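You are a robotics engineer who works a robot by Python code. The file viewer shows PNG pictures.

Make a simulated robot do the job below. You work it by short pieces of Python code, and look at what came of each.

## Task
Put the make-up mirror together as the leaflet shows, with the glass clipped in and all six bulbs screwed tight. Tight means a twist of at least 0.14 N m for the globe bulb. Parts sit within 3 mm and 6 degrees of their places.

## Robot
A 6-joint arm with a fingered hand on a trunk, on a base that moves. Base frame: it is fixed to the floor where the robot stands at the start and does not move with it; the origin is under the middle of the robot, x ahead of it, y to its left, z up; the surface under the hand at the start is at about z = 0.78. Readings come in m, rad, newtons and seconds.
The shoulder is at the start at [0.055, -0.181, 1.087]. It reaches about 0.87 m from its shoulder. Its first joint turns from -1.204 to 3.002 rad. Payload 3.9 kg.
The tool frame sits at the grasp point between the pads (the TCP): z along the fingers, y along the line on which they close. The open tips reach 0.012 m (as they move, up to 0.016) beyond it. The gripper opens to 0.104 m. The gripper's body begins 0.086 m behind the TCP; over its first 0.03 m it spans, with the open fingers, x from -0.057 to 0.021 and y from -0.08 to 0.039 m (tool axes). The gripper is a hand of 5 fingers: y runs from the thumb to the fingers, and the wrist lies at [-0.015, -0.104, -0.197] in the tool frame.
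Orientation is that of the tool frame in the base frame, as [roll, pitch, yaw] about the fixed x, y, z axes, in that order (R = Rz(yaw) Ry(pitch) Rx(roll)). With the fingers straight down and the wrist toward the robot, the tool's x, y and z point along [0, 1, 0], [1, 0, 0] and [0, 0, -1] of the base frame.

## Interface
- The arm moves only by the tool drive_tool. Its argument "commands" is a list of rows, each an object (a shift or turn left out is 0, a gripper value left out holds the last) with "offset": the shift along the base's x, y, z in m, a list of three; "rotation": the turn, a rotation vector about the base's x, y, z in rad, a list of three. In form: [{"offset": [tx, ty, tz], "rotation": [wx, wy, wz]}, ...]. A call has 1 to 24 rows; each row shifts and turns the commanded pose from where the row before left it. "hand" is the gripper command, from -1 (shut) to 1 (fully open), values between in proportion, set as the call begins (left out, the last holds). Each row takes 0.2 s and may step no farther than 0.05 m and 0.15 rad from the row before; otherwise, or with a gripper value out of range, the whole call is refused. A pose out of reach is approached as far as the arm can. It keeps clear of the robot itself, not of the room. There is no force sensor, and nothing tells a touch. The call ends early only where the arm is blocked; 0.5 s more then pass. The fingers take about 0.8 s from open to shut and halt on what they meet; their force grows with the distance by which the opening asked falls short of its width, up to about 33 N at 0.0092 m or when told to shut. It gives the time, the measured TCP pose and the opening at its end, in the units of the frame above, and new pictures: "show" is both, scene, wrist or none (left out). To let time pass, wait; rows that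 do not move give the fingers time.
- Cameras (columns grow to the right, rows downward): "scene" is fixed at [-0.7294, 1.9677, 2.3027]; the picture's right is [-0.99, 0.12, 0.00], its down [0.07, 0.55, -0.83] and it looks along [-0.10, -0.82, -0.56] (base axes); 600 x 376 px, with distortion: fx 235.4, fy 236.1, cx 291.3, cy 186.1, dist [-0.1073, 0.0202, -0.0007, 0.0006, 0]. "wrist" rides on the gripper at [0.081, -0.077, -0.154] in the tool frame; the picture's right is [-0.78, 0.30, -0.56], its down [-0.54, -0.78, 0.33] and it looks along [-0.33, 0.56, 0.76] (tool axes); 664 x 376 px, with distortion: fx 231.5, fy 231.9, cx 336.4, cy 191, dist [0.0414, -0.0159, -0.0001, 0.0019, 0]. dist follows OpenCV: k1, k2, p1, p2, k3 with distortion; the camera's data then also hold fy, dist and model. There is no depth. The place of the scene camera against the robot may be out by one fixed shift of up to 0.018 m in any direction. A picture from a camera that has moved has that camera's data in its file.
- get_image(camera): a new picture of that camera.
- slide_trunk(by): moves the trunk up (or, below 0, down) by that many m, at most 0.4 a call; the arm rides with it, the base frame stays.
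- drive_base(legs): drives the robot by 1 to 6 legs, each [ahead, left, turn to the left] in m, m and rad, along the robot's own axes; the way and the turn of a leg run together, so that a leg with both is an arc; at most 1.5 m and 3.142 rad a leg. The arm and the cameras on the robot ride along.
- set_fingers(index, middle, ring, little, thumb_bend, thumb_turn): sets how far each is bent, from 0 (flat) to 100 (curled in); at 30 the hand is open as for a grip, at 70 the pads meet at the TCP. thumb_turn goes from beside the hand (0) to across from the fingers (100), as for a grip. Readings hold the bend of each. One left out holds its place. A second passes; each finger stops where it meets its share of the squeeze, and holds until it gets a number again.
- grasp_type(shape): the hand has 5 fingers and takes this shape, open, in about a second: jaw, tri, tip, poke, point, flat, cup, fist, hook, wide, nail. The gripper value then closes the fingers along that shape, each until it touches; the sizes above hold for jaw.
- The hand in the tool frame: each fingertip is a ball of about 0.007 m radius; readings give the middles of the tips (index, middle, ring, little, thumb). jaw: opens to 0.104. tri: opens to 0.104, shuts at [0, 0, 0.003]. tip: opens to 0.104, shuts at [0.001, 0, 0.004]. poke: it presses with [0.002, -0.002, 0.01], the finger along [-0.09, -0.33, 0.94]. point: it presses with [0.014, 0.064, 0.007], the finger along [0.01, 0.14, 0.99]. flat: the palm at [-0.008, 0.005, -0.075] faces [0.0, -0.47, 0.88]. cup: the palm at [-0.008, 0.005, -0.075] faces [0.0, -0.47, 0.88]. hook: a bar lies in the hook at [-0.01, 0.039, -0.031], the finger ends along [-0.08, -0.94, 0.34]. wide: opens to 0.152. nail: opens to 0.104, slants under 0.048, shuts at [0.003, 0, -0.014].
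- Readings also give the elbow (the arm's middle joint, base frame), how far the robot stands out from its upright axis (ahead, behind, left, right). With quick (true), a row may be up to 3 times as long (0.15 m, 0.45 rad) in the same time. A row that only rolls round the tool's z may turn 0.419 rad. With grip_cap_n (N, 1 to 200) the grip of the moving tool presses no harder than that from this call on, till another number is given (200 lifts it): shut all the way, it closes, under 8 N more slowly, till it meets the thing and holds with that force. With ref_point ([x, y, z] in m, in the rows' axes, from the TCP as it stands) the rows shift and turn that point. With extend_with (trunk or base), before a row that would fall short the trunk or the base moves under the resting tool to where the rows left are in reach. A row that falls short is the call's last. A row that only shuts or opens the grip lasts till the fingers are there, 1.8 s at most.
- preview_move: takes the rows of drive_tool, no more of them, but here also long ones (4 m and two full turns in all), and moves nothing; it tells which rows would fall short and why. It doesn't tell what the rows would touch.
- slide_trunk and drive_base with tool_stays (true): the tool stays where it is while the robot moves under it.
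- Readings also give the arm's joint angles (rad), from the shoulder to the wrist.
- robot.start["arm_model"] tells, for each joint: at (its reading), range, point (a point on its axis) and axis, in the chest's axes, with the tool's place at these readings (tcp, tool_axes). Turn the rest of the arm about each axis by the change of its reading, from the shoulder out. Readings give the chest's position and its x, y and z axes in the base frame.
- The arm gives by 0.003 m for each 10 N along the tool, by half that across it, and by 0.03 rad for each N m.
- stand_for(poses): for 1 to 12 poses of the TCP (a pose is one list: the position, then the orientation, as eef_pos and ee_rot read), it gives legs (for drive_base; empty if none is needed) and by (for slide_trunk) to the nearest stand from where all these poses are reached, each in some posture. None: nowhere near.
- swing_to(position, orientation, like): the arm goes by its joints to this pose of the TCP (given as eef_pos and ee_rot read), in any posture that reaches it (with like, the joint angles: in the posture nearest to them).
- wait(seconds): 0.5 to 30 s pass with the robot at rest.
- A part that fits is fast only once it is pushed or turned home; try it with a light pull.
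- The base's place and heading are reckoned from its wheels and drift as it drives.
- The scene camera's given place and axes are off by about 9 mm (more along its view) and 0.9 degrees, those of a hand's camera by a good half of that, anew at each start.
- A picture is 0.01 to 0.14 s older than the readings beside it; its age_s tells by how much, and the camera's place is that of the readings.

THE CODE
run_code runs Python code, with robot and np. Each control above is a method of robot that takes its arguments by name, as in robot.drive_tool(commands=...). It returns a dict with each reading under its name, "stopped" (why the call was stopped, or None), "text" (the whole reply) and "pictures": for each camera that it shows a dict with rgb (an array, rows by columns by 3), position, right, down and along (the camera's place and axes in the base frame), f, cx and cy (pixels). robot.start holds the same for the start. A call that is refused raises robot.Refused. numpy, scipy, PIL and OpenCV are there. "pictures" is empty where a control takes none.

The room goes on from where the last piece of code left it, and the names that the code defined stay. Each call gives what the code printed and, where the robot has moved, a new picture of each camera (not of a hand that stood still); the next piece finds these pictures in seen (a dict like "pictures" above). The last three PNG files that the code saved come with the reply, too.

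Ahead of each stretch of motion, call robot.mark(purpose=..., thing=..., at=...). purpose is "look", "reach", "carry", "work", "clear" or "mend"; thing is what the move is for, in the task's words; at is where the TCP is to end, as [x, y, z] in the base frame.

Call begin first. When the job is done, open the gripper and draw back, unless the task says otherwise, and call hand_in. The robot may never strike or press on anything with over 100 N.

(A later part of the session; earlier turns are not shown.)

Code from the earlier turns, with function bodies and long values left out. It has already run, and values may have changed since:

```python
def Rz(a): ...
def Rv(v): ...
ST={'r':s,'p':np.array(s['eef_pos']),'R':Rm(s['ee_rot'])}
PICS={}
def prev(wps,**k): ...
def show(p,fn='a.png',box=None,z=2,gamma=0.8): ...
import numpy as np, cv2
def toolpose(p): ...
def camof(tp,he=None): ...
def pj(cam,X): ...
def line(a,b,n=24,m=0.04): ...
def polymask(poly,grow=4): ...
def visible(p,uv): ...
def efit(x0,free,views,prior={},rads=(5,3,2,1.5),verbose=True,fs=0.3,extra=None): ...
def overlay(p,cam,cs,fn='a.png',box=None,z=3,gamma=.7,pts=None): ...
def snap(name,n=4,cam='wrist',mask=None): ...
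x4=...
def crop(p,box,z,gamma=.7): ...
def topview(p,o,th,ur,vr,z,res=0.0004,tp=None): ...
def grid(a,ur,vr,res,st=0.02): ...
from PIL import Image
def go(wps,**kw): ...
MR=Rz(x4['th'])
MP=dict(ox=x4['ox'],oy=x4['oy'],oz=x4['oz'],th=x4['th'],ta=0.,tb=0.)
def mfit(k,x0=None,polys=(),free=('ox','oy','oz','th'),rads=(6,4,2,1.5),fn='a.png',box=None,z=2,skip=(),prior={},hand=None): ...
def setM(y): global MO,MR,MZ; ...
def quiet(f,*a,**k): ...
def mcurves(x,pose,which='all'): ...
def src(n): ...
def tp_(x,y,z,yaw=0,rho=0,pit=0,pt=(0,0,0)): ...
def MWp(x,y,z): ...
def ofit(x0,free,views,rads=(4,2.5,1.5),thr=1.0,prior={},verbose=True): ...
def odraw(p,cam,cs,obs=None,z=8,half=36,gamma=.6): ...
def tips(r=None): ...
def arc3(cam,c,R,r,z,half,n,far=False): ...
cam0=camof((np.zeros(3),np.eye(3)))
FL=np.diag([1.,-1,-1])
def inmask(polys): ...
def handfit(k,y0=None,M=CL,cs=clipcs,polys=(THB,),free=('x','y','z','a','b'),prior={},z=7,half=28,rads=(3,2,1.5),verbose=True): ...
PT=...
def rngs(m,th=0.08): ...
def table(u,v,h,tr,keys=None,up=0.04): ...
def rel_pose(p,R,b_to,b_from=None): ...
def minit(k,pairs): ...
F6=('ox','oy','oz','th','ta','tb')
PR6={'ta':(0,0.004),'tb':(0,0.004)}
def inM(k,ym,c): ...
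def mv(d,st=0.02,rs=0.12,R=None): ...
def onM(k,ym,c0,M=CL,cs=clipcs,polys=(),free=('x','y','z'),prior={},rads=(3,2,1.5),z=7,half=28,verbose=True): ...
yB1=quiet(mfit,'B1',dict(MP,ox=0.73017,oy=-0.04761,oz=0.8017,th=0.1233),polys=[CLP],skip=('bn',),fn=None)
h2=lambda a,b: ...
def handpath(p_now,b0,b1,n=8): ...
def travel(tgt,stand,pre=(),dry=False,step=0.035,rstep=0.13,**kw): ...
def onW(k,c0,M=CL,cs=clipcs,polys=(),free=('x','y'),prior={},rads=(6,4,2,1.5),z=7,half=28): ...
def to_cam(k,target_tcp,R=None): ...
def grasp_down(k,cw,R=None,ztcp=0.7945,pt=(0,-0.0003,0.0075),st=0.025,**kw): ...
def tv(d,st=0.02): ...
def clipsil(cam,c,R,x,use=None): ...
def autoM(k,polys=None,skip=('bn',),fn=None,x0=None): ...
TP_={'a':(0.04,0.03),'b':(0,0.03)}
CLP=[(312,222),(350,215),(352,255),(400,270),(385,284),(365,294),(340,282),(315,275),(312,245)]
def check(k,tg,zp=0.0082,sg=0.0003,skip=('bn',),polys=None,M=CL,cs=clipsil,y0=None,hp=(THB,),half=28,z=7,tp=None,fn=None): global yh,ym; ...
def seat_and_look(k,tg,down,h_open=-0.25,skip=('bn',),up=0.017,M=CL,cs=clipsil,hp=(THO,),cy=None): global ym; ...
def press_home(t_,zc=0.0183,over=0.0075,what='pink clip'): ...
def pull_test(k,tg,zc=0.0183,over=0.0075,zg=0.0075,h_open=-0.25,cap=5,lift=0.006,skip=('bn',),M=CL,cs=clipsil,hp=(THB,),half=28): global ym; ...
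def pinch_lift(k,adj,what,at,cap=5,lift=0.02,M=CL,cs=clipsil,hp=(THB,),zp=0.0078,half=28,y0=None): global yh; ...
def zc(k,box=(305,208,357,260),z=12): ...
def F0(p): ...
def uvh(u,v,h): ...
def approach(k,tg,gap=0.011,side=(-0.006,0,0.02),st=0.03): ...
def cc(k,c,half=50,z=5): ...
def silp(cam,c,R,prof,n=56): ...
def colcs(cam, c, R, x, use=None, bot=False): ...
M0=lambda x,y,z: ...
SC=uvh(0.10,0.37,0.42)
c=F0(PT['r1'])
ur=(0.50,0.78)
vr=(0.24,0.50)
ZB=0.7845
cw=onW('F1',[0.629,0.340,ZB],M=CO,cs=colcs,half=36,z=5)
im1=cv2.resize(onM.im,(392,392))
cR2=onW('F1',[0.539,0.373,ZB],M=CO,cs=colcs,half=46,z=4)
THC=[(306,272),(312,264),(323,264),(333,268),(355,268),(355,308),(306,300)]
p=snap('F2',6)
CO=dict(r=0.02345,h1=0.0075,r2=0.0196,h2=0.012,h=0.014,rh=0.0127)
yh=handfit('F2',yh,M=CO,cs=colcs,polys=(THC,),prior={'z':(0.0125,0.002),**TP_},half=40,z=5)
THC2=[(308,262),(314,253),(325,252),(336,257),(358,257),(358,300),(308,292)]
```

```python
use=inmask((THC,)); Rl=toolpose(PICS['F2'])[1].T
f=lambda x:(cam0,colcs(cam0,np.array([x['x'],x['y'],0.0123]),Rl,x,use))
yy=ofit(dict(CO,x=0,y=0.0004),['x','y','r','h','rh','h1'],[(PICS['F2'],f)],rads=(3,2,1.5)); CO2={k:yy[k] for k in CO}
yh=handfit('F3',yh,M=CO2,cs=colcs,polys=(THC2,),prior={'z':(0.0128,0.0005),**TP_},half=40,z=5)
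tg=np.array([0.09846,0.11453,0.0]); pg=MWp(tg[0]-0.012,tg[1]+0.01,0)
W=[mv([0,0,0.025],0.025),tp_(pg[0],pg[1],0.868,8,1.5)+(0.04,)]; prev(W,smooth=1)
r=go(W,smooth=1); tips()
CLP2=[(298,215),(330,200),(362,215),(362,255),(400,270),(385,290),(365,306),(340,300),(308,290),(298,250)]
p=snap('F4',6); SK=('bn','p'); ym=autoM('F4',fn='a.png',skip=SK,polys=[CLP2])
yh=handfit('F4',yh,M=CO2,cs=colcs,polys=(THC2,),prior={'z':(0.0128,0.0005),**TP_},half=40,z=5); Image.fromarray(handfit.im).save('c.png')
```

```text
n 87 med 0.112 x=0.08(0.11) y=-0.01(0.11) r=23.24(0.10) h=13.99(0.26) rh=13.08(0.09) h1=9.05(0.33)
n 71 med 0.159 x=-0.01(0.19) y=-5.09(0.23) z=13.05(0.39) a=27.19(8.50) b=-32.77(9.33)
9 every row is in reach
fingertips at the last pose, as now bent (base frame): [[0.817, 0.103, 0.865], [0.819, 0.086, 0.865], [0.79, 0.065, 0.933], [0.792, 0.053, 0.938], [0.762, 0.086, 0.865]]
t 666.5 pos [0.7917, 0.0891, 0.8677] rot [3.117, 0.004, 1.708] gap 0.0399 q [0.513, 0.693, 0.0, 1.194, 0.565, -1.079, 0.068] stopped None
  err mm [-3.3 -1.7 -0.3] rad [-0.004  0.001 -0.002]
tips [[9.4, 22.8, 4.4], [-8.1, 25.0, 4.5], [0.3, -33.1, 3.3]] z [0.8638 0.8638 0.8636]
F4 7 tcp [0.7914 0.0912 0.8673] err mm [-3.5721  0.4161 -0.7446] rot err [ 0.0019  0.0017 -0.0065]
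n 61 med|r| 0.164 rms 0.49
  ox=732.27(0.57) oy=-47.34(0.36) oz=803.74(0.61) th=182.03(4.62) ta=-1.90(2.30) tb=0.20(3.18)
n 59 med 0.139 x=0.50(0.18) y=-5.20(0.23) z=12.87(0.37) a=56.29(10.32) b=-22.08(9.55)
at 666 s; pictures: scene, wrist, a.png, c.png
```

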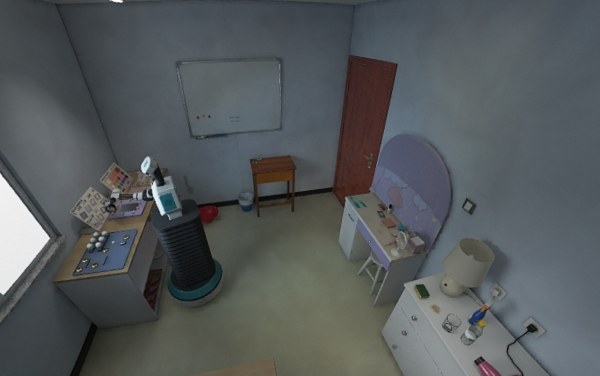

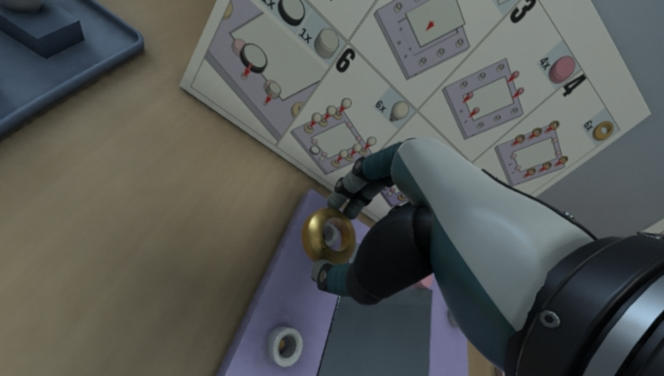

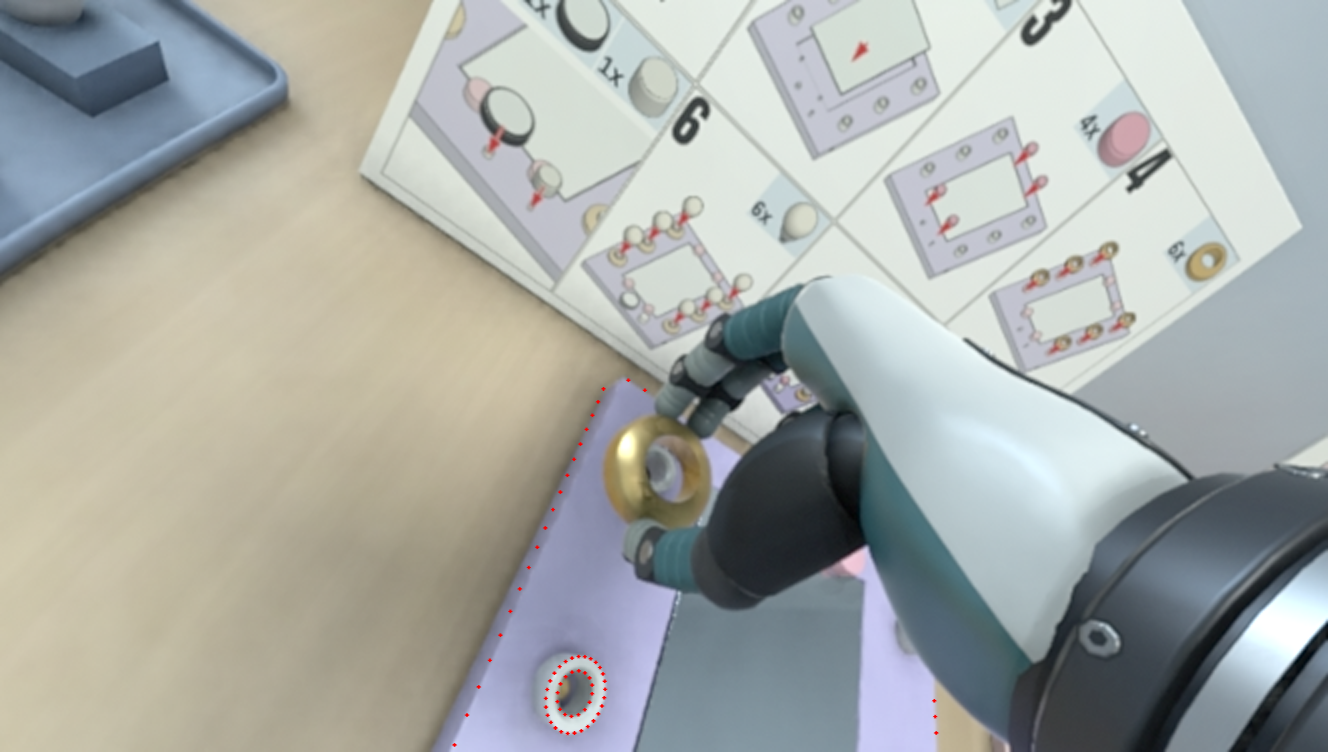

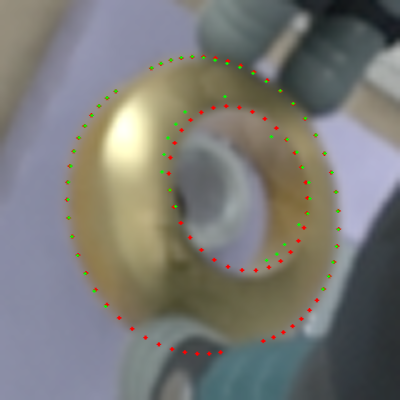

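```python
def mcur2(x,pose,cam,skip=()):
    cs=[c for c in mcurves(x,pose) if c[0][0]!='b']
    R=Rv([pose[4],pose[5],0])@Rz(pose[3]); o=np.array(pose[:3]); cl=x['_cl']
    def add(n,XT,**op): cs.append((n,XT[0]@R.T+o,XT[1]@R.T,op))
    W,xf,xn,zb=x['W'],x['xf'],x['xn2'],x['zb']; e=x['eb']
    if cl[1]<W-0.003: add('bl',line([xn,W,0],[xf,W,0],36))
    elif cl[1]>W+0.01: add('Bl',line([xn,W+e,zb],[xf,W+e,zb],36),w=.5)
    if cl[0]<xf: add('bf',line([xf,W,0],[xf,-W,0]))
    if cl[1]>-W: add('br',line([xf,-W,0],[xn,-W,0],36))
    if cl[0]>xn+0.003: add('bn',line([xn,-W,0],[xn,W,0],36))
    elif cl[0]<xn-0.01: add('Bn',line([xn-e,-W,zb],[xn-e,W,zb],36),w=.5)
    zg=0.0003; op=dict(pol=1,w=.7)
    add('gl',line([x['gn'],x['gl_'],zg],[x['gf'],x['gl_'],zg],30)[::1],**op); add('gr',line([x['gf'],x['gr'],zg],[x['gn'],x['gr'],zg],30),**op)
    for a,b,n in ((0.069,0.058,3),(0.026,-0.026,10),(-0.058,-0.069,3)):
        add('gf',line([x['gf'],a,zg],[x['gf'],b,zg],n),**op); add('gn',line([x['gn'],-a,zg],[x['gn'],-b,zg],n),**op)
    return [c for c in cs if not c[0].startswith(tuple(skip))]
X6={k:x4[k] for k in 'W xf xn rx ry sy sx sr sh hr hz px py pr ph mx mr mh kx ky kr kh'.split()}
X6.update(xn2=-0.181,zb=-0.0205,eb=0.0,gl_=0.0712,gr=-0.0712,gf=0.1160,gn=-0.1160)
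FIT={}
for k,y0,sk in [('B1',yB1,()),('B2',dict(MP,ox=.729,oy=-.04956,oz=.80258,th=.12227),('p-1-1',)),('C5',dict(MP,ox=.72622,oy=-.04624,oz=.80264,th=.1288),('p-1-1',)),('C6',dict(MP,ox=.72321,oy=-.04578,oz=.80195,th=.1262),('p-1-1','p1-1')),
   ('D4',dict(MP,ox=.72827,oy=-.04082,oz=.80219,th=.1318),('p-1-1','p1-1')),('D5',dict(MP,ox=.72727,oy=-.04057,oz=.80115,th=.1323),('p',)),('E4',dict(MP,ox=.72615,oy=-.04383,oz=.80255,th=.1357),('p-1-1','p1')),('E5',dict(MP,ox=.72669,oy=-.04314,oz=.80328,th=.1338),('p',))]:
    FIT[k]=(quiet(mfit,k,y0,polys=[CLP],skip=('bn',)+sk,free=F6,prior=PR6,rads=(2,1.5),fn=None),sk)
def mk2(k):
    y,sk=FIT[k]; cam=camof(toolpose(PICS[k])); pose=[y[a] for a in F6]; cl=Rz(y['th']).T@(cam[0]-pose[:3])
    return PICS[k],lambda x:(cam,[c for c in mcur2(dict(x,_cl=cl),pose,cam) if c[0][0] in 'gB' or c[0]=='bn'])
for k in FIT:
    yy=efit(X6,['gl_','gr','gf','gn','xn2'],[mk2(k)],rads=(3,2,1.5),prior={q:(X6[q],0.01) for q in ['gl_','gr','gf','gn','xn2']},verbose=False); print(k,{q:round(yy[q]*1000,1) for q in ['gl_','gr','gf','gn','xn2']},[(c_,len(r_)) for n_,c_,r_ in efit.rr if len(r_)>3])
```

```text
B1 {'gl_': np.float64(70.5), 'gr': np.float64(-71.2), 'gf': np.float64(112.7), 'gn': np.float64(-115.5), 'xn2': np.float64(-181.0)} [('gl', 30), ('gn', 10)]
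B2 {'gl_': np.float64(69.9), 'gr': np.float64(-71.2), 'gf': np.float64(108.1), 'gn': np.float64(-115.6), 'xn2': np.float64(-181.0)} [('gl', 28), ('gf', 5), ('gn', 9)]
C5 {'gl_': np.float64(70.7), 'gr': np.float64(-68.8), 'gf': np.float64(113.3), 'gn': np.float64(-114.9), 'xn2': np.float64(-181.0)} [('gl', 29), ('gr', 9)]
C6 {'gl_': np.float64(69.9), 'gr': np.float64(-69.7), 'gf': np.float64(115.2), 'gn': np.float64(-116.0), 'xn2': np.float64(-181.0)} [('gl', 15), ('gr', 5), ('gf', 6)]
D4 {'gl_': np.float64(70.7), 'gr': np.float64(-68.6), 'gf': np.float64(113.5), 'gn': np.float64(-115.3), 'xn2': np.float64(-181.0)} [('gl', 28), ('gr', 9), ('gn', 9)]
D5 {'gl_': np.float64(70.4), 'gr': np.float64(-71.2), 'gf': np.float64(114.4), 'gn': np.float64(-116.0), 'xn2': np.float64(-181.0)} [('gl', 14)]
E4 {'gl_': np.float64(71.0), 'gr': np.float64(-68.8), 'gf': np.float64(116.0), 'gn': np.float64(-115.4), 'xn2': np.float64(-183.0)} [('Bn', 23), ('gl', 9), ('gr', 14), ('gn', 10)]
E5 {'gl_': np.float64(69.7), 'gr': np.float64(-68.5), 'gf': np.float64(116.0), 'gn': np.float64(-115.6), 'xn2': np.float64(-180.1)} [('Bn', 22), ('gr', 12), ('gn', 4)]
at 666 s; pictures: none, as the robot has not moved
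```

```python
X6.update(gl_=0.0704,gr=-0.0689,gf=0.114,gn=-0.1154,xn2=-0.1815)
HAND2=[(664,232),(600,236),(540,205),(490,170),(432,135),(405,137),(360,158),(335,185),(326,200),(335,218),(352,222),(352,262),(312,258),(308,280),(330,292),(365,308),(385,290),(432,268),(440,295),(470,345),(510,376),(664,376)]
def part_mask(yh,M,kind):
    c=np.array([yh['x'],yh['y'],yh['z']]); R=Rv([yh['a'],yh['b'],0])@FL
    if kind=='collar':
        m=polymask(cv2.convexHull(pj(cam0,colcs(cam0,c,R,M)[0][0]).astype(np.float32))[:,0],2)
        h=[polymask(pj(cam0,arc3(cam0,c,R,M['rh']-0.0012,z,3.1,30)[0]),0) for z in (0,M['h'])]; return m&~(h[0]&h[1])
    return polymask(cv2.convexHull(pj(cam0,kind(cam0,c,R,M)[0][0]).astype(np.float32))[:,0],2)
def mfit2(k,x0=None,masks=(),skip=('p',),rads=(4,2.5,1.5),prior=None,fn=None,free=F6,box=None,z=2,verbose=True,hand=None,extra=None):
    p=PICS[k]; m=polymask(hand or HAND2,2)
    for q in masks: m|=(q if isinstance(q,np.ndarray) and q.dtype==bool else polymask(q,2))
    p['mask']=m; cam=camof(toolpose(p)); x0=dict(x0 or MP); cl=Rz(x0['th']).T@(cam[0]-[x0['ox'],x0['oy'],x0['oz']]); xx=dict(X6,_cl=cl)
    f=lambda x:(cam,mcur2(xx,[x[a] for a in F6],cam,skip)+(extra(x,cam) if extra else []))
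    y=efit(x0,list(free),[(p,f)],rads=rads,prior={**PR6,**(prior or {})} if 'ta' in free else (prior or {}),verbose=verbose)
    if fn:
        cs=[(c[0],c[1][visible(p,pj(cam,c[1]))]) for c in f(y)[1]]; overlay(p,cam,[c for c in cs if len(c[1])],fn,box=box,z=z)
    return y
pm=part_mask(yh,CO2,'collar')
y0=minit('F4',[((0,0.1145,0.0179),(288,347)),((0.0985,0.1145,0.0179),(327,233))]); print(y0)
y=mfit2('F4',dict(y0,oz=0.8025,th=MP['th']+0.003),masks=[pm],rads=(6,4,2),free=('ox','oy','th'))
ym=mfit2('F4',y,masks=[pm],rads=(2,1.5),prior={'oz':(0.8022,0.001)},fn='a.png',box=(180,150,500,376),z=4)
for n_,c_,r_ in efit.rr:
    if len(r_): print(c_,len(r_),np.round(np.median(r_),2),end='; ')
```

```text
{'ox': np.float64(0.727859607273694), 'oy': np.float64(-0.04902773655402551), 'oz': np.float64(0.802063591178728), 'th': np.float64(0.14428468244831164), 'ta': 0, 'tb': 0}
n 89 med|r| 0.136 rms 0.465
  ox=726.59(0.37) oy=-48.77(0.11) th=131.30(3.23)
n 87 med|r| 0.131 rms 0.443
  ox=726.52(0.48) oy=-48.81(0.28) oz=802.38(0.45) th=130.71(3.86) ta=0.34(2.14) tb=0.64(3.21)
s11 28 -0.05; h11 16 -0.21; s21 2 0.09; h21 11 0.02; Bl 19 -0.0; bf 1 -0.42; br 3 -0.11; gl 7 -0.3;
at 666 s; pictures: a.png
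```

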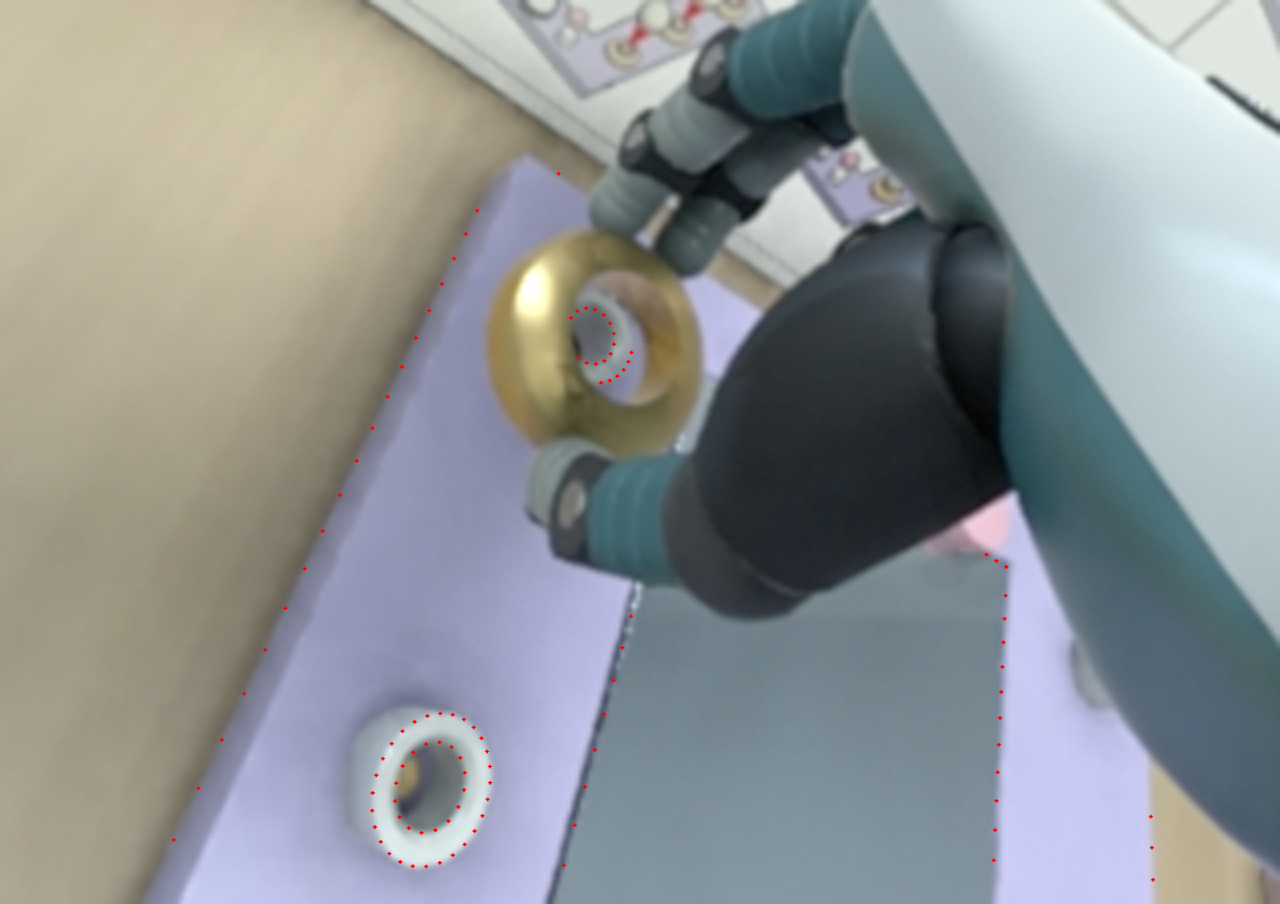

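```python
setM(dict(ym,ta=0,tb=0)); r=approach('F4',tg,gap=0.0225,side=(0,0,0.014))
def check2(k,tg,M,cs,kind,hp,zp,sg=0.0005,skip=('p',),masks=(),half=40,z=5,fn='a.png',box=(200,130,480,376),tp=None,extra=None):
    global ym,yh
    p=snap(k,8); yh=handfit(k,yh,M=M,cs=cs,polys=hp,prior={'z':(zp,sg),**(tp or TP_)},half=half,z=z); pm=part_mask(yh,M,kind)
    y=mfit2(k,MP,masks=[pm]+list(masks),skip=skip,rads=(5,3,2),free=('ox','oy','th'),prior={'th':(MP['th'],0.003)},verbose=False,extra=extra)
    ym=mfit2(k,y,masks=[pm]+list(masks),skip=skip,rads=(2,1.5),prior={'oz':(MP['oz'],0.001),'th':(MP['th'],0.003)},fn=fn,box=box,z=4,extra=extra)
    cur,Rr=inM(k,ym,[yh['x'],yh['y'],yh['z']]); up=Rr@Rv([yh['a'],yh['b'],0])@[0,0,-1]
    print('part - target mm',((cur-tg)*1000).round(2),'tilt deg',np.degrees(up[:2]).round(1),'tcp z over frame',(inM(k,ym,[0,0,0])[0][2]*1000).round(1)); return cur-tg
e_=check2('F5',tg,CO2,colcs,'collar',(THC2,),0.0128); Image.fromarray(handfit.im).save('c.png')
```

```text
move [ 20.8 -16.4 -29.4] margin 0.25
t 667.9 pos [0.8166, 0.0764, 0.8397] rot [3.117, 0.004, 1.708] gap 0.0399 q [0.675, 0.641, 0.0, 0.881, 0.56, -0.953, -0.108] stopped None
  err mm [-1.1 -0.9  1.1] rad [-0.004  0.001 -0.002]
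F5 9 tcp [0.8182 0.0774 0.8383] err mm [ 0.4319  0.1584 -0.3021] rot err [ 0.0003  0.001  -0.0027]
n 65 med 0.225 x=0.16(0.20) y=-4.89(0.25) z=13.57(0.41) a=52.85(11.20) b=-56.49(11.45)
n 35 med|r| 0.18 rms 0.26
  ox=727.83(0.33) oy=-49.49(0.26) oz=802.98(0.48) th=131.41(2.23) ta=-1.85(2.21) tb=-0.20(2.98)
part - target mm [ 3.16 -0.45 21.86] tilt deg [1.6 3.1] tcp z over frame 35.6
at 668 s; pictures: scene, wrist, a.png, c.png
```

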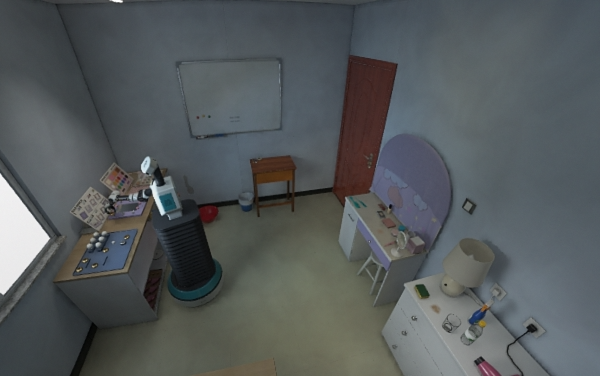

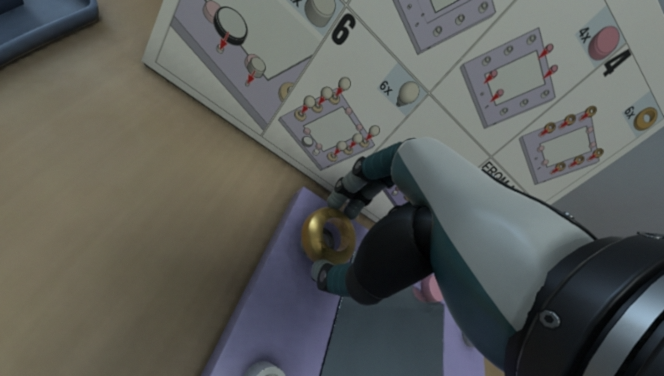

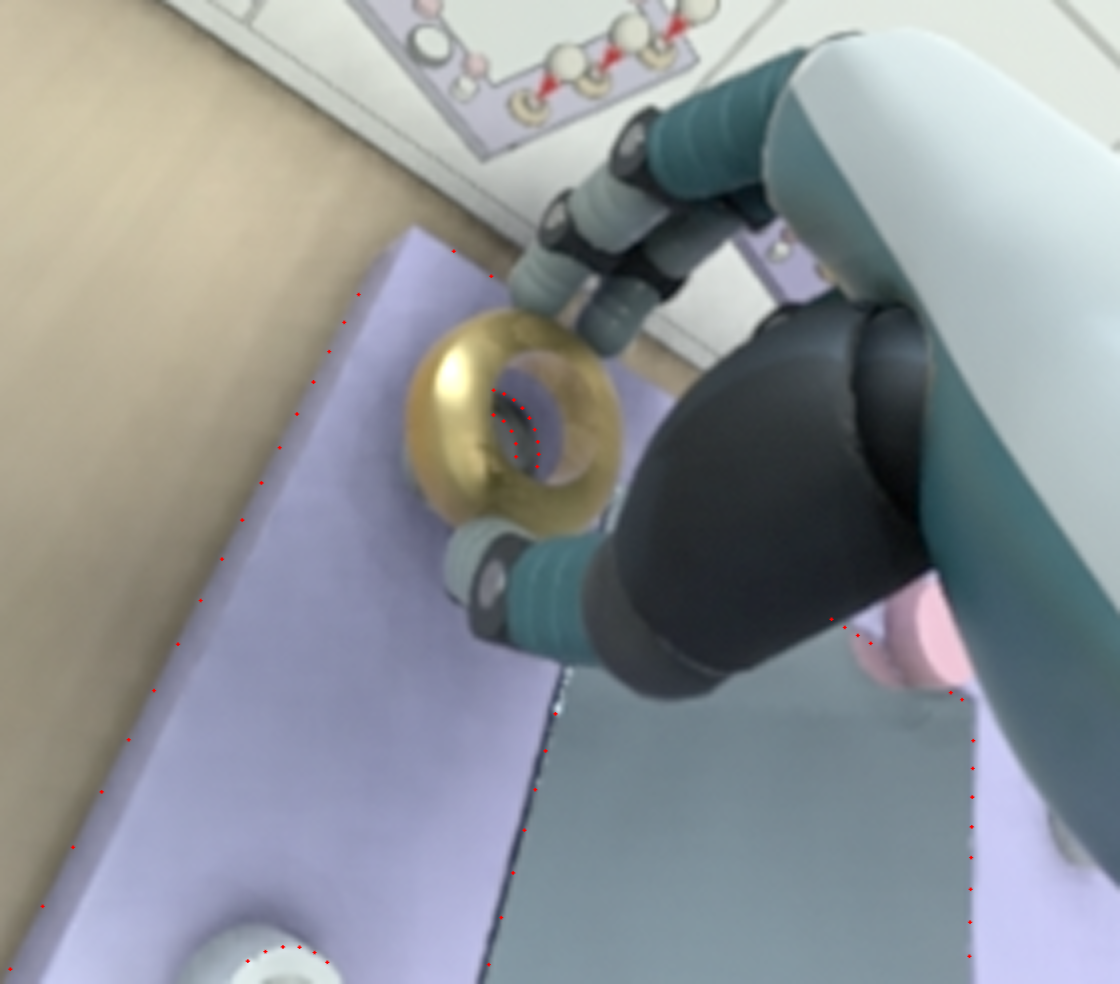

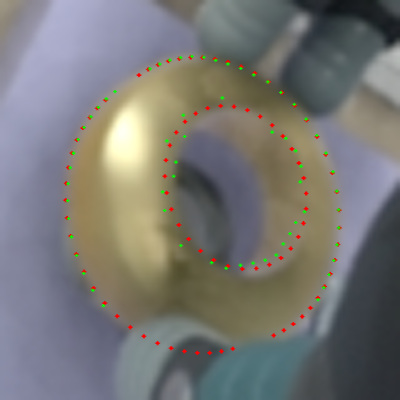

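```python
def colsil(cam,c,R,x,use=None):
    X,N=silp(cam,c,R,[(x['r'],0),(x['r'],x['h1']),(x['r2'],x['h2']),(x['rh']+0.001,x['h'])])
    X2,N2=arc3(cam,c,R,x['rh'],x['h'],0.9,12); X3,N3=arc3(cam,c,R,x['rb'],0,0.9,12,far=True)
    return [(X,N,'gold',use),(X2,-N2,'gold',use),(X3,-N3,'gold',use)]
CO3=dict(CO,rb=0.0127,h1=0.008)
# calibrate on the in-air pictures (same pose in the hand)
V=[(PICS[k],lambda x:(cam0,colsil(cam0,np.array([x['x'],x['y'],x['z']]),Rv([x['a'],x['b'],0])@FL,x,inmask((THC2,))))) for k in('F3','F4','F5')]
yy=ofit(dict(CO3,x=0,y=-0.005,z=0.0128,a=0.03,b=0),['x','y','z','a','b','r','rh','rb','h1','h'],V,rads=(3,2,1.5),prior={'z':(0.0128,0.0005),'a':(0.03,0.02),'b':(-0.01,0.02),'h':(0.014,0.0005)})
Image.fromarray(np.hstack([odraw(p,*f(yy),o,z=6,half=36) for (p,f),o in zip(V,ofit.obs)])).save('c.png')
CO3={k:yy[k] for k in CO3}; yh={k:yy[k] for k in 'xyzab'}
cur,Rr=inM('F5',ym,[yh['x'],yh['y'],yh['z']]); e_=cur-tg; print(e_*1000)
r=go([mv([-e_[0],-e_[1],-0.001],0.004)])
e_=check2('F6',tg,CO3,colsil,'collar',(THC2,),0.0128,sg=0.0003)
```

```text
n 192 med 0.149 x=-0.54(0.27) y=-4.51(0.26) z=12.92(0.46) a=-1.97(6.48) b=-32.68(6.04) r=23.97(0.13) rh=13.06(0.15) rb=13.03(0.10) h1=6.04(0.26) h=14.08(0.35)
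[ 3.5315 -1.1481 22.5251]
t 669.4 pos [0.8134, 0.0778, 0.8372] rot [3.117, 0.004, 1.708] gap 0.0399 q [0.648, 0.644, 0.0, 0.918, 0.562, -0.958, -0.087] stopped None
  err mm [-0.7 -0.1 -0.4] rad [-0.004  0.001 -0.002]
F6 9 tcp [0.813  0.0788 0.836 ] err mm [-1.0934  0.8806 -1.6192] rot err [ 0.0009  0.0008 -0.0058]
n 64 med 0.088 x=-0.38(0.12) y=-4.58(0.14) z=12.74(0.24) a=-0.10(6.70) b=-33.61(7.26)
n 39 med|r| 0.158 rms 0.265
  ox=726.40(0.31) oy=-48.49(0.29) oz=802.03(0.50) th=130.82(2.16) ta=-0.49(2.47) tb=0.70(3.18)
part - target mm [-0.28  0.02 21.25] tilt deg [-1.5  1.8] tcp z over frame 34.1
at 669 s; pictures: scene, wrist, c.png, a.png
```

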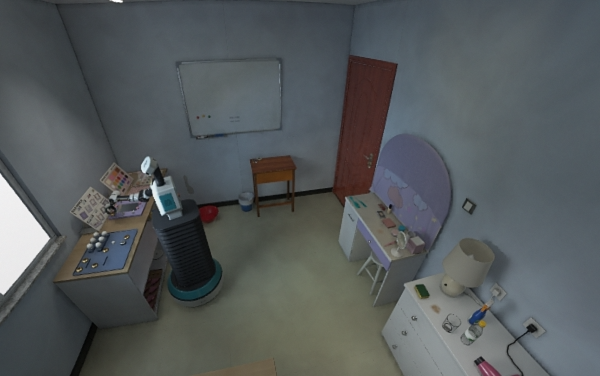

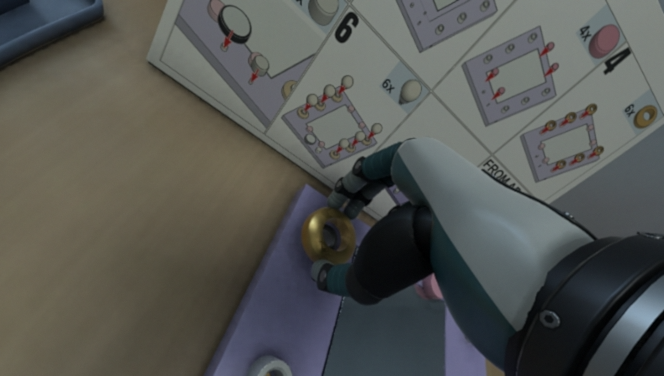

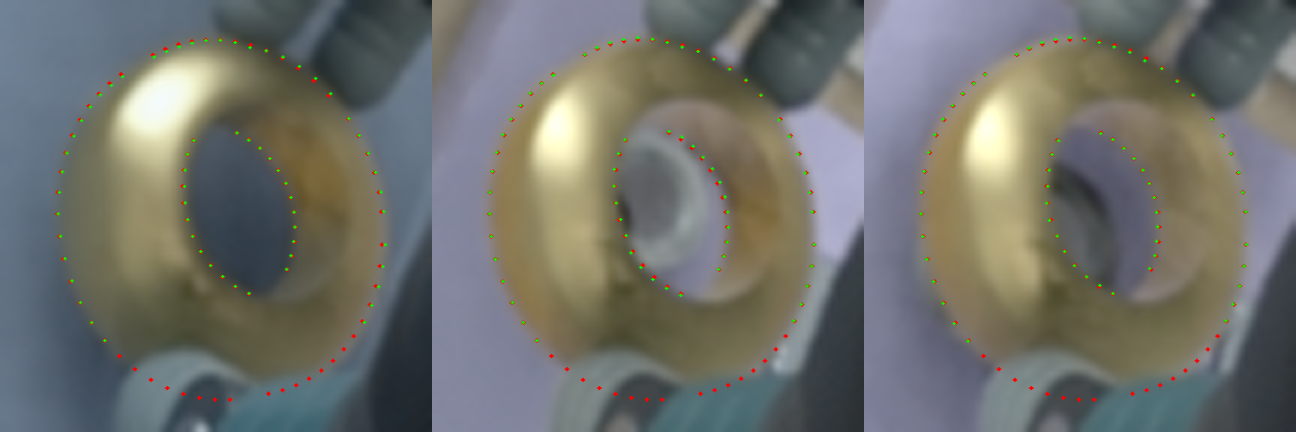

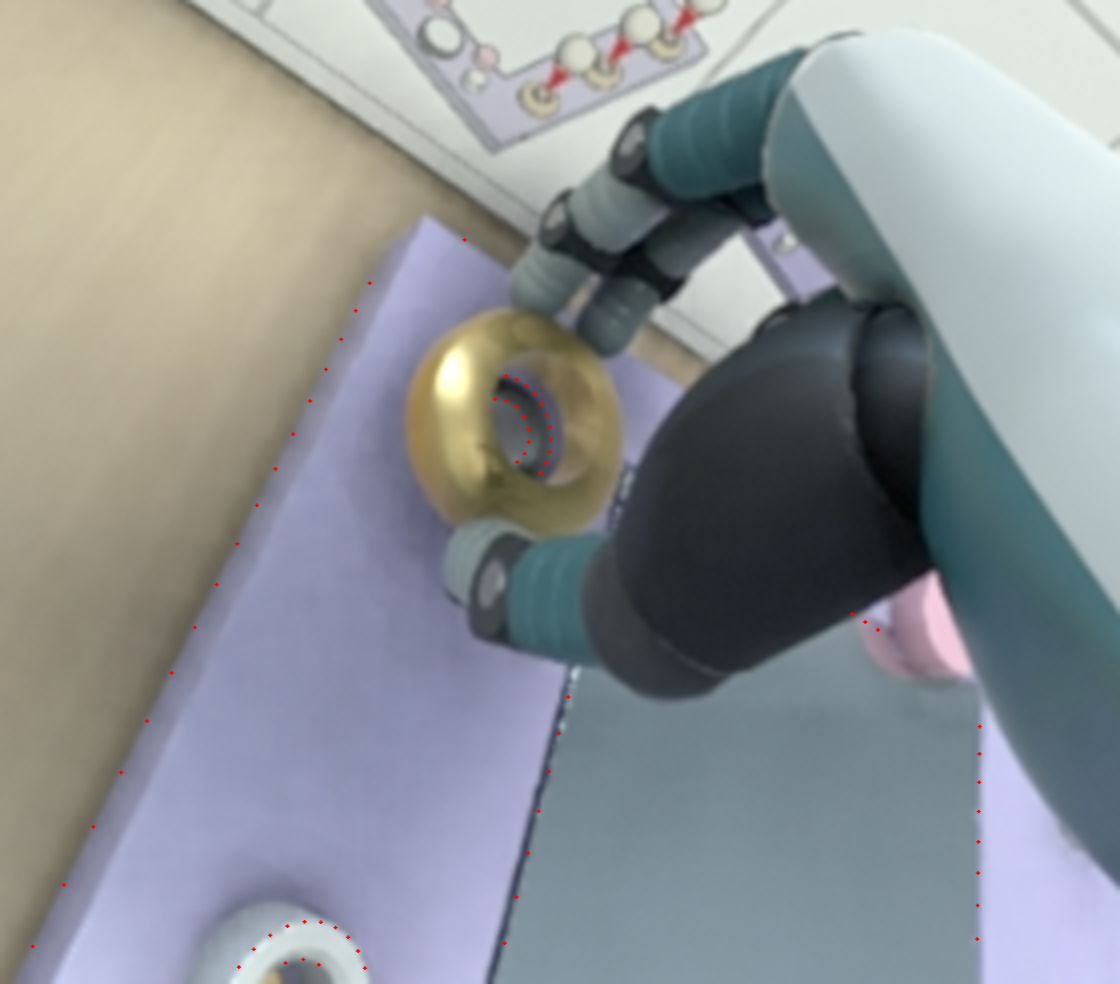

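```python
r=go([mv([0,0.0002,-0.011],0.0025)])
e_=check2('F7',tg,CO3,colsil,'collar',(THC2,),0.0128,sg=0.001,box=(240,170,420,330)); Image.fromarray(handfit.im).save('c.png')
```

```text
t 670.8 pos [0.8129, 0.0775, 0.8285] rot [3.117, 0.004, 1.708] gap 0.0334 q [0.663, 0.632, 0.0, 0.871, 0.559, -0.932, -0.11] stopped None
  err mm [-1.1 -0.6  1.9] rad [-0.004  0.001 -0.002]
F7 9 tcp [0.8133 0.0787 0.8279] err mm [-0.7919  0.533   1.3131] rot err [ 0.      0.0022 -0.0061]
n 43 med 0.16 x=2.41(0.31) y=-6.29(0.37) z=4.01(0.69) a=62.10(10.12) b=-83.21(8.78)
n 44 med|r| 0.143 rms 0.277
  ox=726.97(0.27) oy=-49.10(0.26) oz=802.16(0.44) th=130.59(1.95) ta=-0.10(2.09) tb=0.82(2.94)
part - target mm [-2.49  3.31 21.7 ] tilt deg [2.1 4.7] tcp z over frame 25.9
at 671 s; pictures: scene, wrist, a.png, c.png
```

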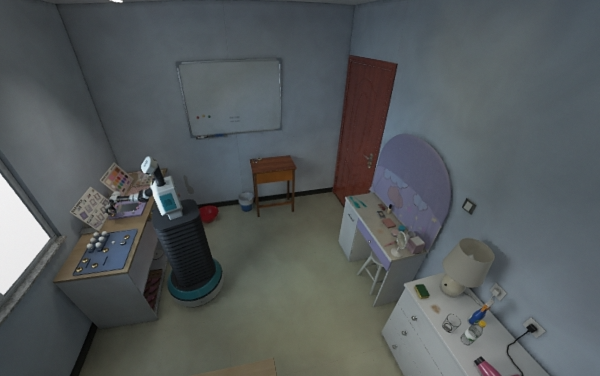

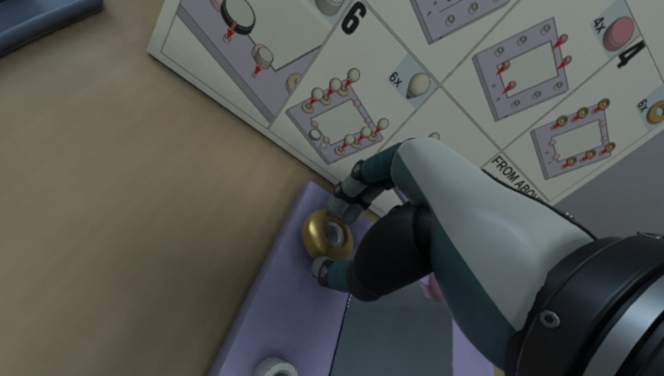

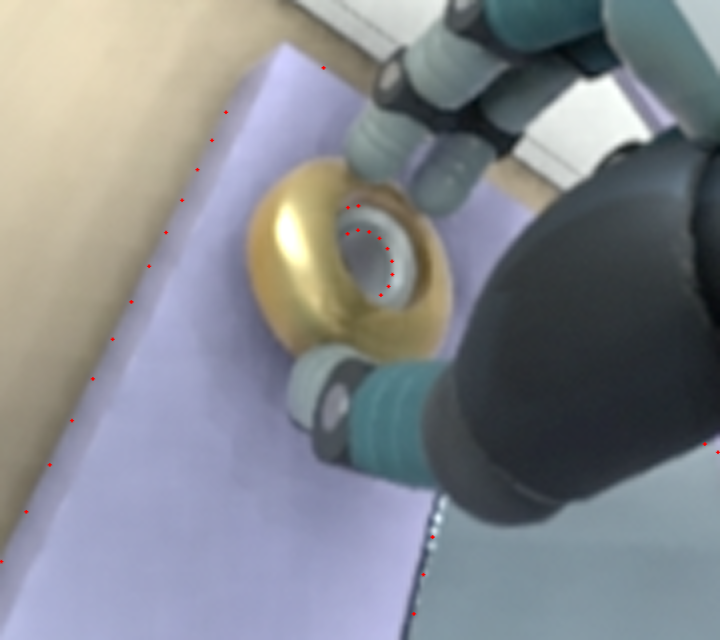

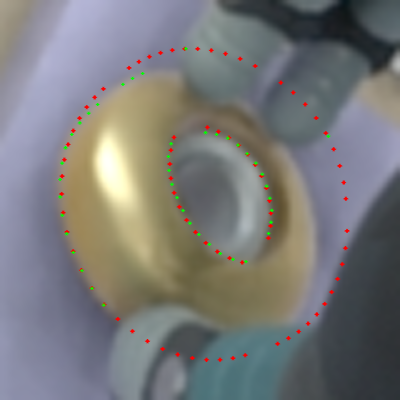

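```python
FNG=[(318,190),(345,185),(362,205),(360,222),(345,226),(326,218)]
def colout(cam,c,R,x,use=None):
    X,N=silp(cam,c,R,[(x['r'],0),(x['r'],x['h1']),(x['r2'],x['h2']),(x['rh']+0.001,x['h'])]); X2,N2=arc3(cam,c,R,x['rh'],x['h'],0.9,12)
    return [(X,N,'gold',use),(X2,-N2,'gold',use)]
ims=[]
for a0 in (0.2,0.35):
    y=onM('F7',ym,tg+[0,0,0.012],CO3,colout,(THC2,FNG),free=('x','y','z','a','b'),rads=(8,6,4,2,1.5),half=40,z=5) if a0==0.2 else None
    if y: ims.append(onM.im)
yh2=handfit('F7',dict(x=0,y=-0.003,z=0.014,a=0.3,b=0),M=CO3,cs=colout,polys=(THC2,FNG),half=40,z=5,rads=(6,4,2,1.5)); ims.append(handfit.im)
cur,Rr=inM('F7',ym,[yh2['x'],yh2['y'],yh2['z']]); up=Rr@Rv([yh2['a'],yh2['b'],0])@[0,0,-1]; print((cur-tg)*1000,np.degrees(np.arcsin(up[:2]))); tips()
ims.append(cv2.resize(crop(PICS['F7'],(290,195,370,275),5,.6),(400,400)))
Image.fromarray(np.hstack(ims)).save('a.png')
```

```text
n 41 med 0.122 x=-1.14(0.39) y=0.02(0.29) z=-2.91(0.61) a=37.71(9.79) b=255.60(11.39)
n 41 med 0.121 x=-0.89(0.29) y=-5.26(0.37) z=16.65(0.62) a=280.41(11.41) b=38.16(9.79)
[-1.1338  0.0186  9.0839] [14.6449 -2.133 ]
tips [[9.5, 18.1, 3.1], [-8.1, 18.9, 2.6], [0.2, -30.2, 2.2]] z [0.8258 0.8264 0.8256]
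at 671 s; pictures: a.png
```

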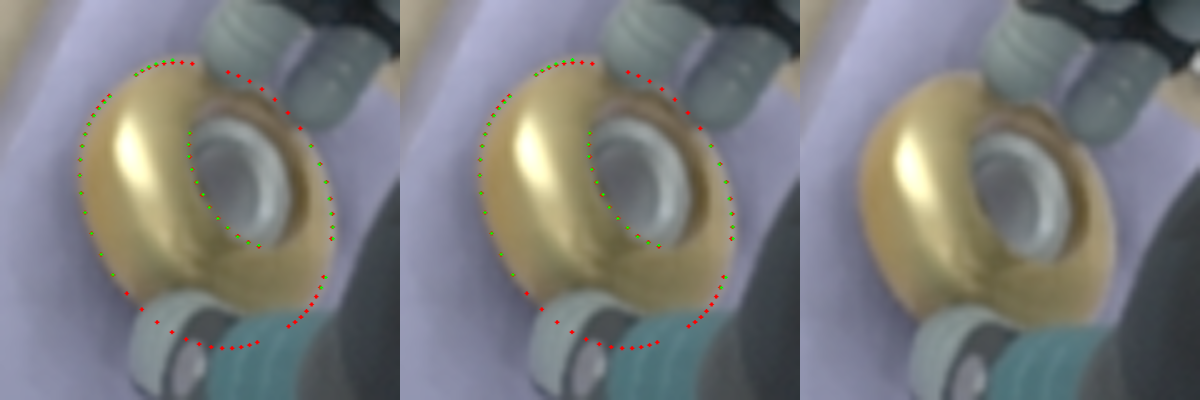

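```python
r=go([mv([0,0,0.001]),mv([-0.002,0,0.002]),mv([-0.004,0,0.003])],hand=0.1,grip_cap_n=30); tips()
def look_seat(k,tg,M=CO3,cs=colout,hp=(THC,),skip=('p',),half=40,z=5,rads=(6,4,2,1.5),masks=None,z0=0.0,extra=None):
    global ym
    p=snap(k,8); cam=camof(toolpose(p)); pm=polymask(cv2.convexHull(pj(cam,cs(cam,MWp(*tg),MR,M)[0][0]).astype(np.float32))[:,0],3)
    y=mfit2(k,MP,masks=[pm],skip=skip,rads=(5,3,2),free=('ox','oy','th'),prior={'th':(MP['th'],0.003)},verbose=False,extra=extra)
    ym=mfit2(k,y,masks=[pm],skip=skip,rads=(2,1.5),prior={'oz':(MP['oz'],0.001),'th':(MP['th'],0.003)},extra=extra)
    y=onM(k,ym,tg+[0,0,z0],M,cs,hp,free=('x','y','z','a','b'),rads=rads,half=half,z=z,prior={'x':(0,0.001),'y':(0,0.001)}); t=inM(k,ym,[0,0,0])[0]-tg; print('tcp - target',(t*1000).round(1))
    Image.fromarray(np.hstack([cv2.resize(onM.im,(480,480)),cv2.resize(crop(p,(265,170,395,300),4,.6),(480,480))])).save('a.png'); return t
t_=look_seat('F8',tg)
```

```text
t 671.8 pos [0.8094, 0.0775, 0.8304] rot [3.117, 0.004, 1.708] gap 0.055 q [0.623, 0.642, 0.0, 0.934, 0.564, -0.949, -0.079] stopped None
  err mm [-0.7 -0.1  0.8] rad [-0.004  0.001 -0.002]
tips [[8.9, 34.6, 3.9], [-7.8, 34.8, 3.7], [0.4, -38.3, 2.7]] z [0.8273 0.8276 0.8268]
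F8 9 tcp [0.8107 0.0798 0.83  ] err mm [0.6197 2.2263 0.3826] rot err [-0.     -0.0018 -0.0041]
n 42 med|r| 0.131 rms 0.322
  ox=728.76(0.29) oy=-48.47(0.26) oz=802.60(0.56) th=130.97(2.11) ta=0.04(2.76) tb=0.27(2.96)
n 63 med 0.11 x=-0.05(0.22) y=-1.32(0.19) z=-0.55(0.39) a=-49.23(7.92) b=-54.70(8.45)
tcp - target [-0.5  2.  27.4]
at 672 s; pictures: scene, wrist, a.png
```

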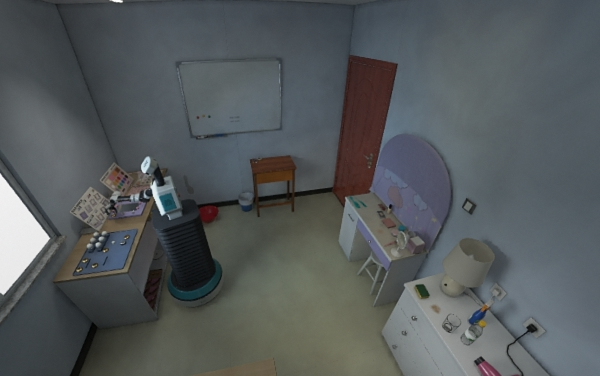

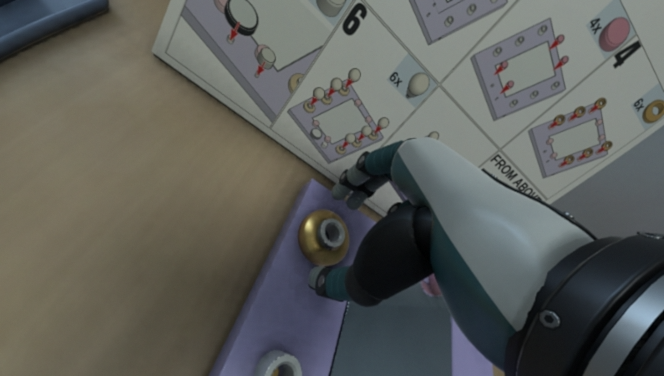

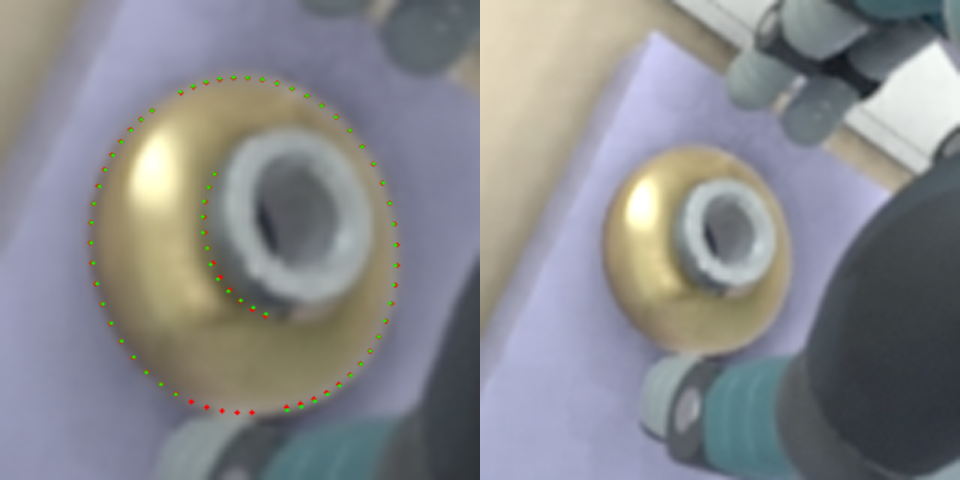

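```python
def press_collar(t_,what,zc=0.0235,over=0.008):
    robot.mark(purpose='work',thing=what+' (push it home)',at=[round(float(v),3) for v in ST['p']-[0,0,t_[2]-zc]])
    off=MR.T@(ST['R']@[0,0.0008,0]); dx,dy=-t_[0]+off[0],-t_[1]+off[1]; dz=zc-t_[2]; z0=ST['r']['eef_pos'][2]-ST['p'][2]
    up=max(0.029-t_[2],0)
    r=go([mv([dx/2,dy/2,up]),mv([dx,dy,up]),mv([dx,dy,dz+0.003]),mv([dx,dy,dz-over],0.0035)],hand=-0.5,grip_cap_n=33,quiet=True)
    print('press: give mm',round((r['eef_pos'][2]-ST['p'][2]-z0)*1000,1),r['stopped']); tips(); return r
r=press_collar(t_,'gold collar 1')
p=snap('F9',4); Image.fromarray(crop(p,(265,170,395,300),5,.6)).save('a.png')
```

```text
press: give mm 5.2 None
tips [[8.1, 19.6, 4.1], [-9.2, 20.7, 3.9], [-0.1, -24.1, 2.9]] z [0.8202 0.8204 0.8201]
F9 5 tcp [0.8115 0.0775 0.8238] err mm [-0.0832  1.6441  6.0621] rot err [ 0.0013 -0.0023 -0.0049]
at 674 s; pictures: scene, wrist, a.png
```

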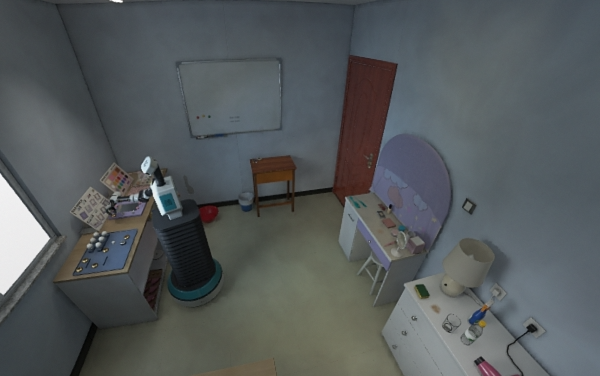

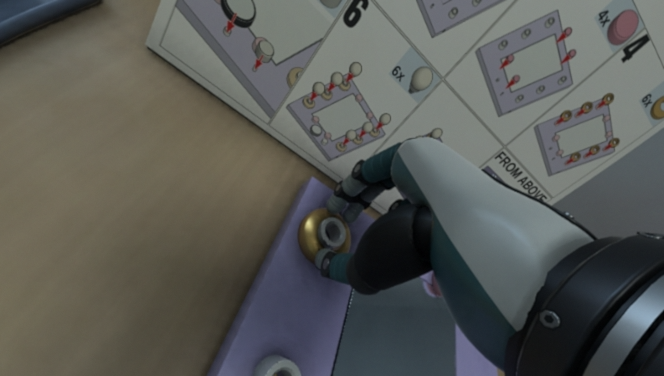

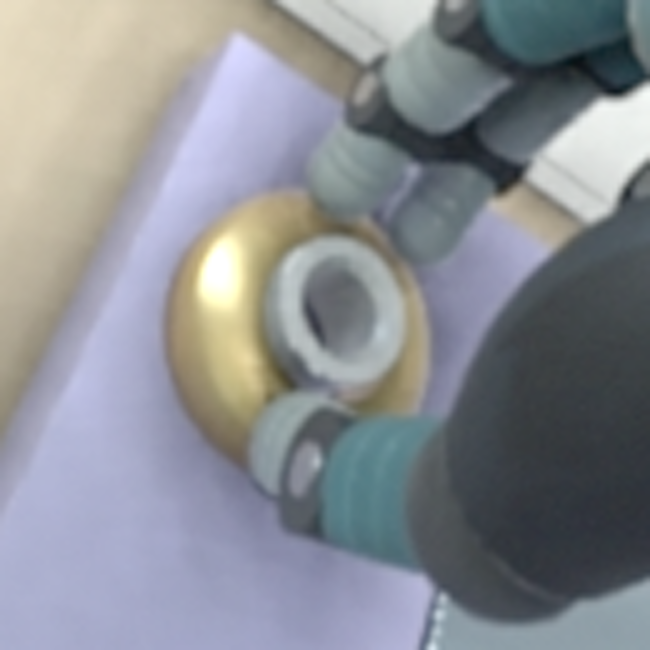

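```python
r=go([mv([0,0,-0.002],0.002)],quiet=True)
def pull_collar(k,tg,zcmd,skip=('p',),lift=0.007,extra=None):
    """zcmd: commanded TCP height over the frame now"""
    global ym
    back=MR.T@(ST['R']@[0,-0.0005,0]); 
    r=go([mv([0,0,0.022-zcmd],0.005)],quiet=True)
    r=go([mv([0,0,0.0005]),mv([back[0],back[1],0.0]),mv([back[0],back[1],0.012-0.022],0.005)],hand=0.1,quiet=True)
    r=robot.drive_tool(commands=[{'offset':[0,0,0]}]*2,hand=-1,grip_cap_n=5); ST['r']=r; tips(); pa=snap(k+'a',4)
    r=go([mv([0,0,lift],0.0035)],quiet=True); tips()
    t=look_seat(k,tg,hp=(THC2,FNG),skip=skip,z0=0.002,extra=extra)
    Image.fromarray(np.hstack([cv2.resize(crop(pa,(265,170,395,300),4,.6),(450,450)),cv2.resize(crop(PICS[k],(265,170,395,300),4,.6),(450,450)),cv2.resize(onM.im,(450,450))])).save('a.png')
pull_collar('F10',tg,0.0135)
```

```text
tips [[9.2, 24.7, 4.3], [-7.8, 24.4, 4.3], [0.3, -32.0, 3.3]] z [0.8124 0.8125 0.8119]
F10a 5 tcp [0.8104 0.0778 0.8161] err mm [-0.6869  2.0878  1.8596] rot err [ 0.0007  0.0014 -0.0054]
tips [[8.7, 22.6, 3.9], [-8.4, 23.7, 4.2], [-0.4, -30.9, 3.6]] z [0.8182 0.818  0.817 ]
F10 9 tcp [0.8109 0.0768 0.8206] err mm [-0.1893  1.0001 -0.5682] rot err [-0.0001  0.0002 -0.0038]
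n 38 med|r| 0.151 rms 0.25
  ox=727.46(0.31) oy=-49.47(0.30) oz=802.81(0.60) th=132.14(2.28) ta=0.50(2.95) tb=0.32(3.21)
n 40 med 0.067 x=-0.94(0.26) y=-0.74(0.20) z=-0.03(0.40) a=-26.15(7.59) b=89.07(11.08)
tcp - target [ 0.9 -0.4 17.8]
at 679 s; pictures: scene, wrist, a.png
```

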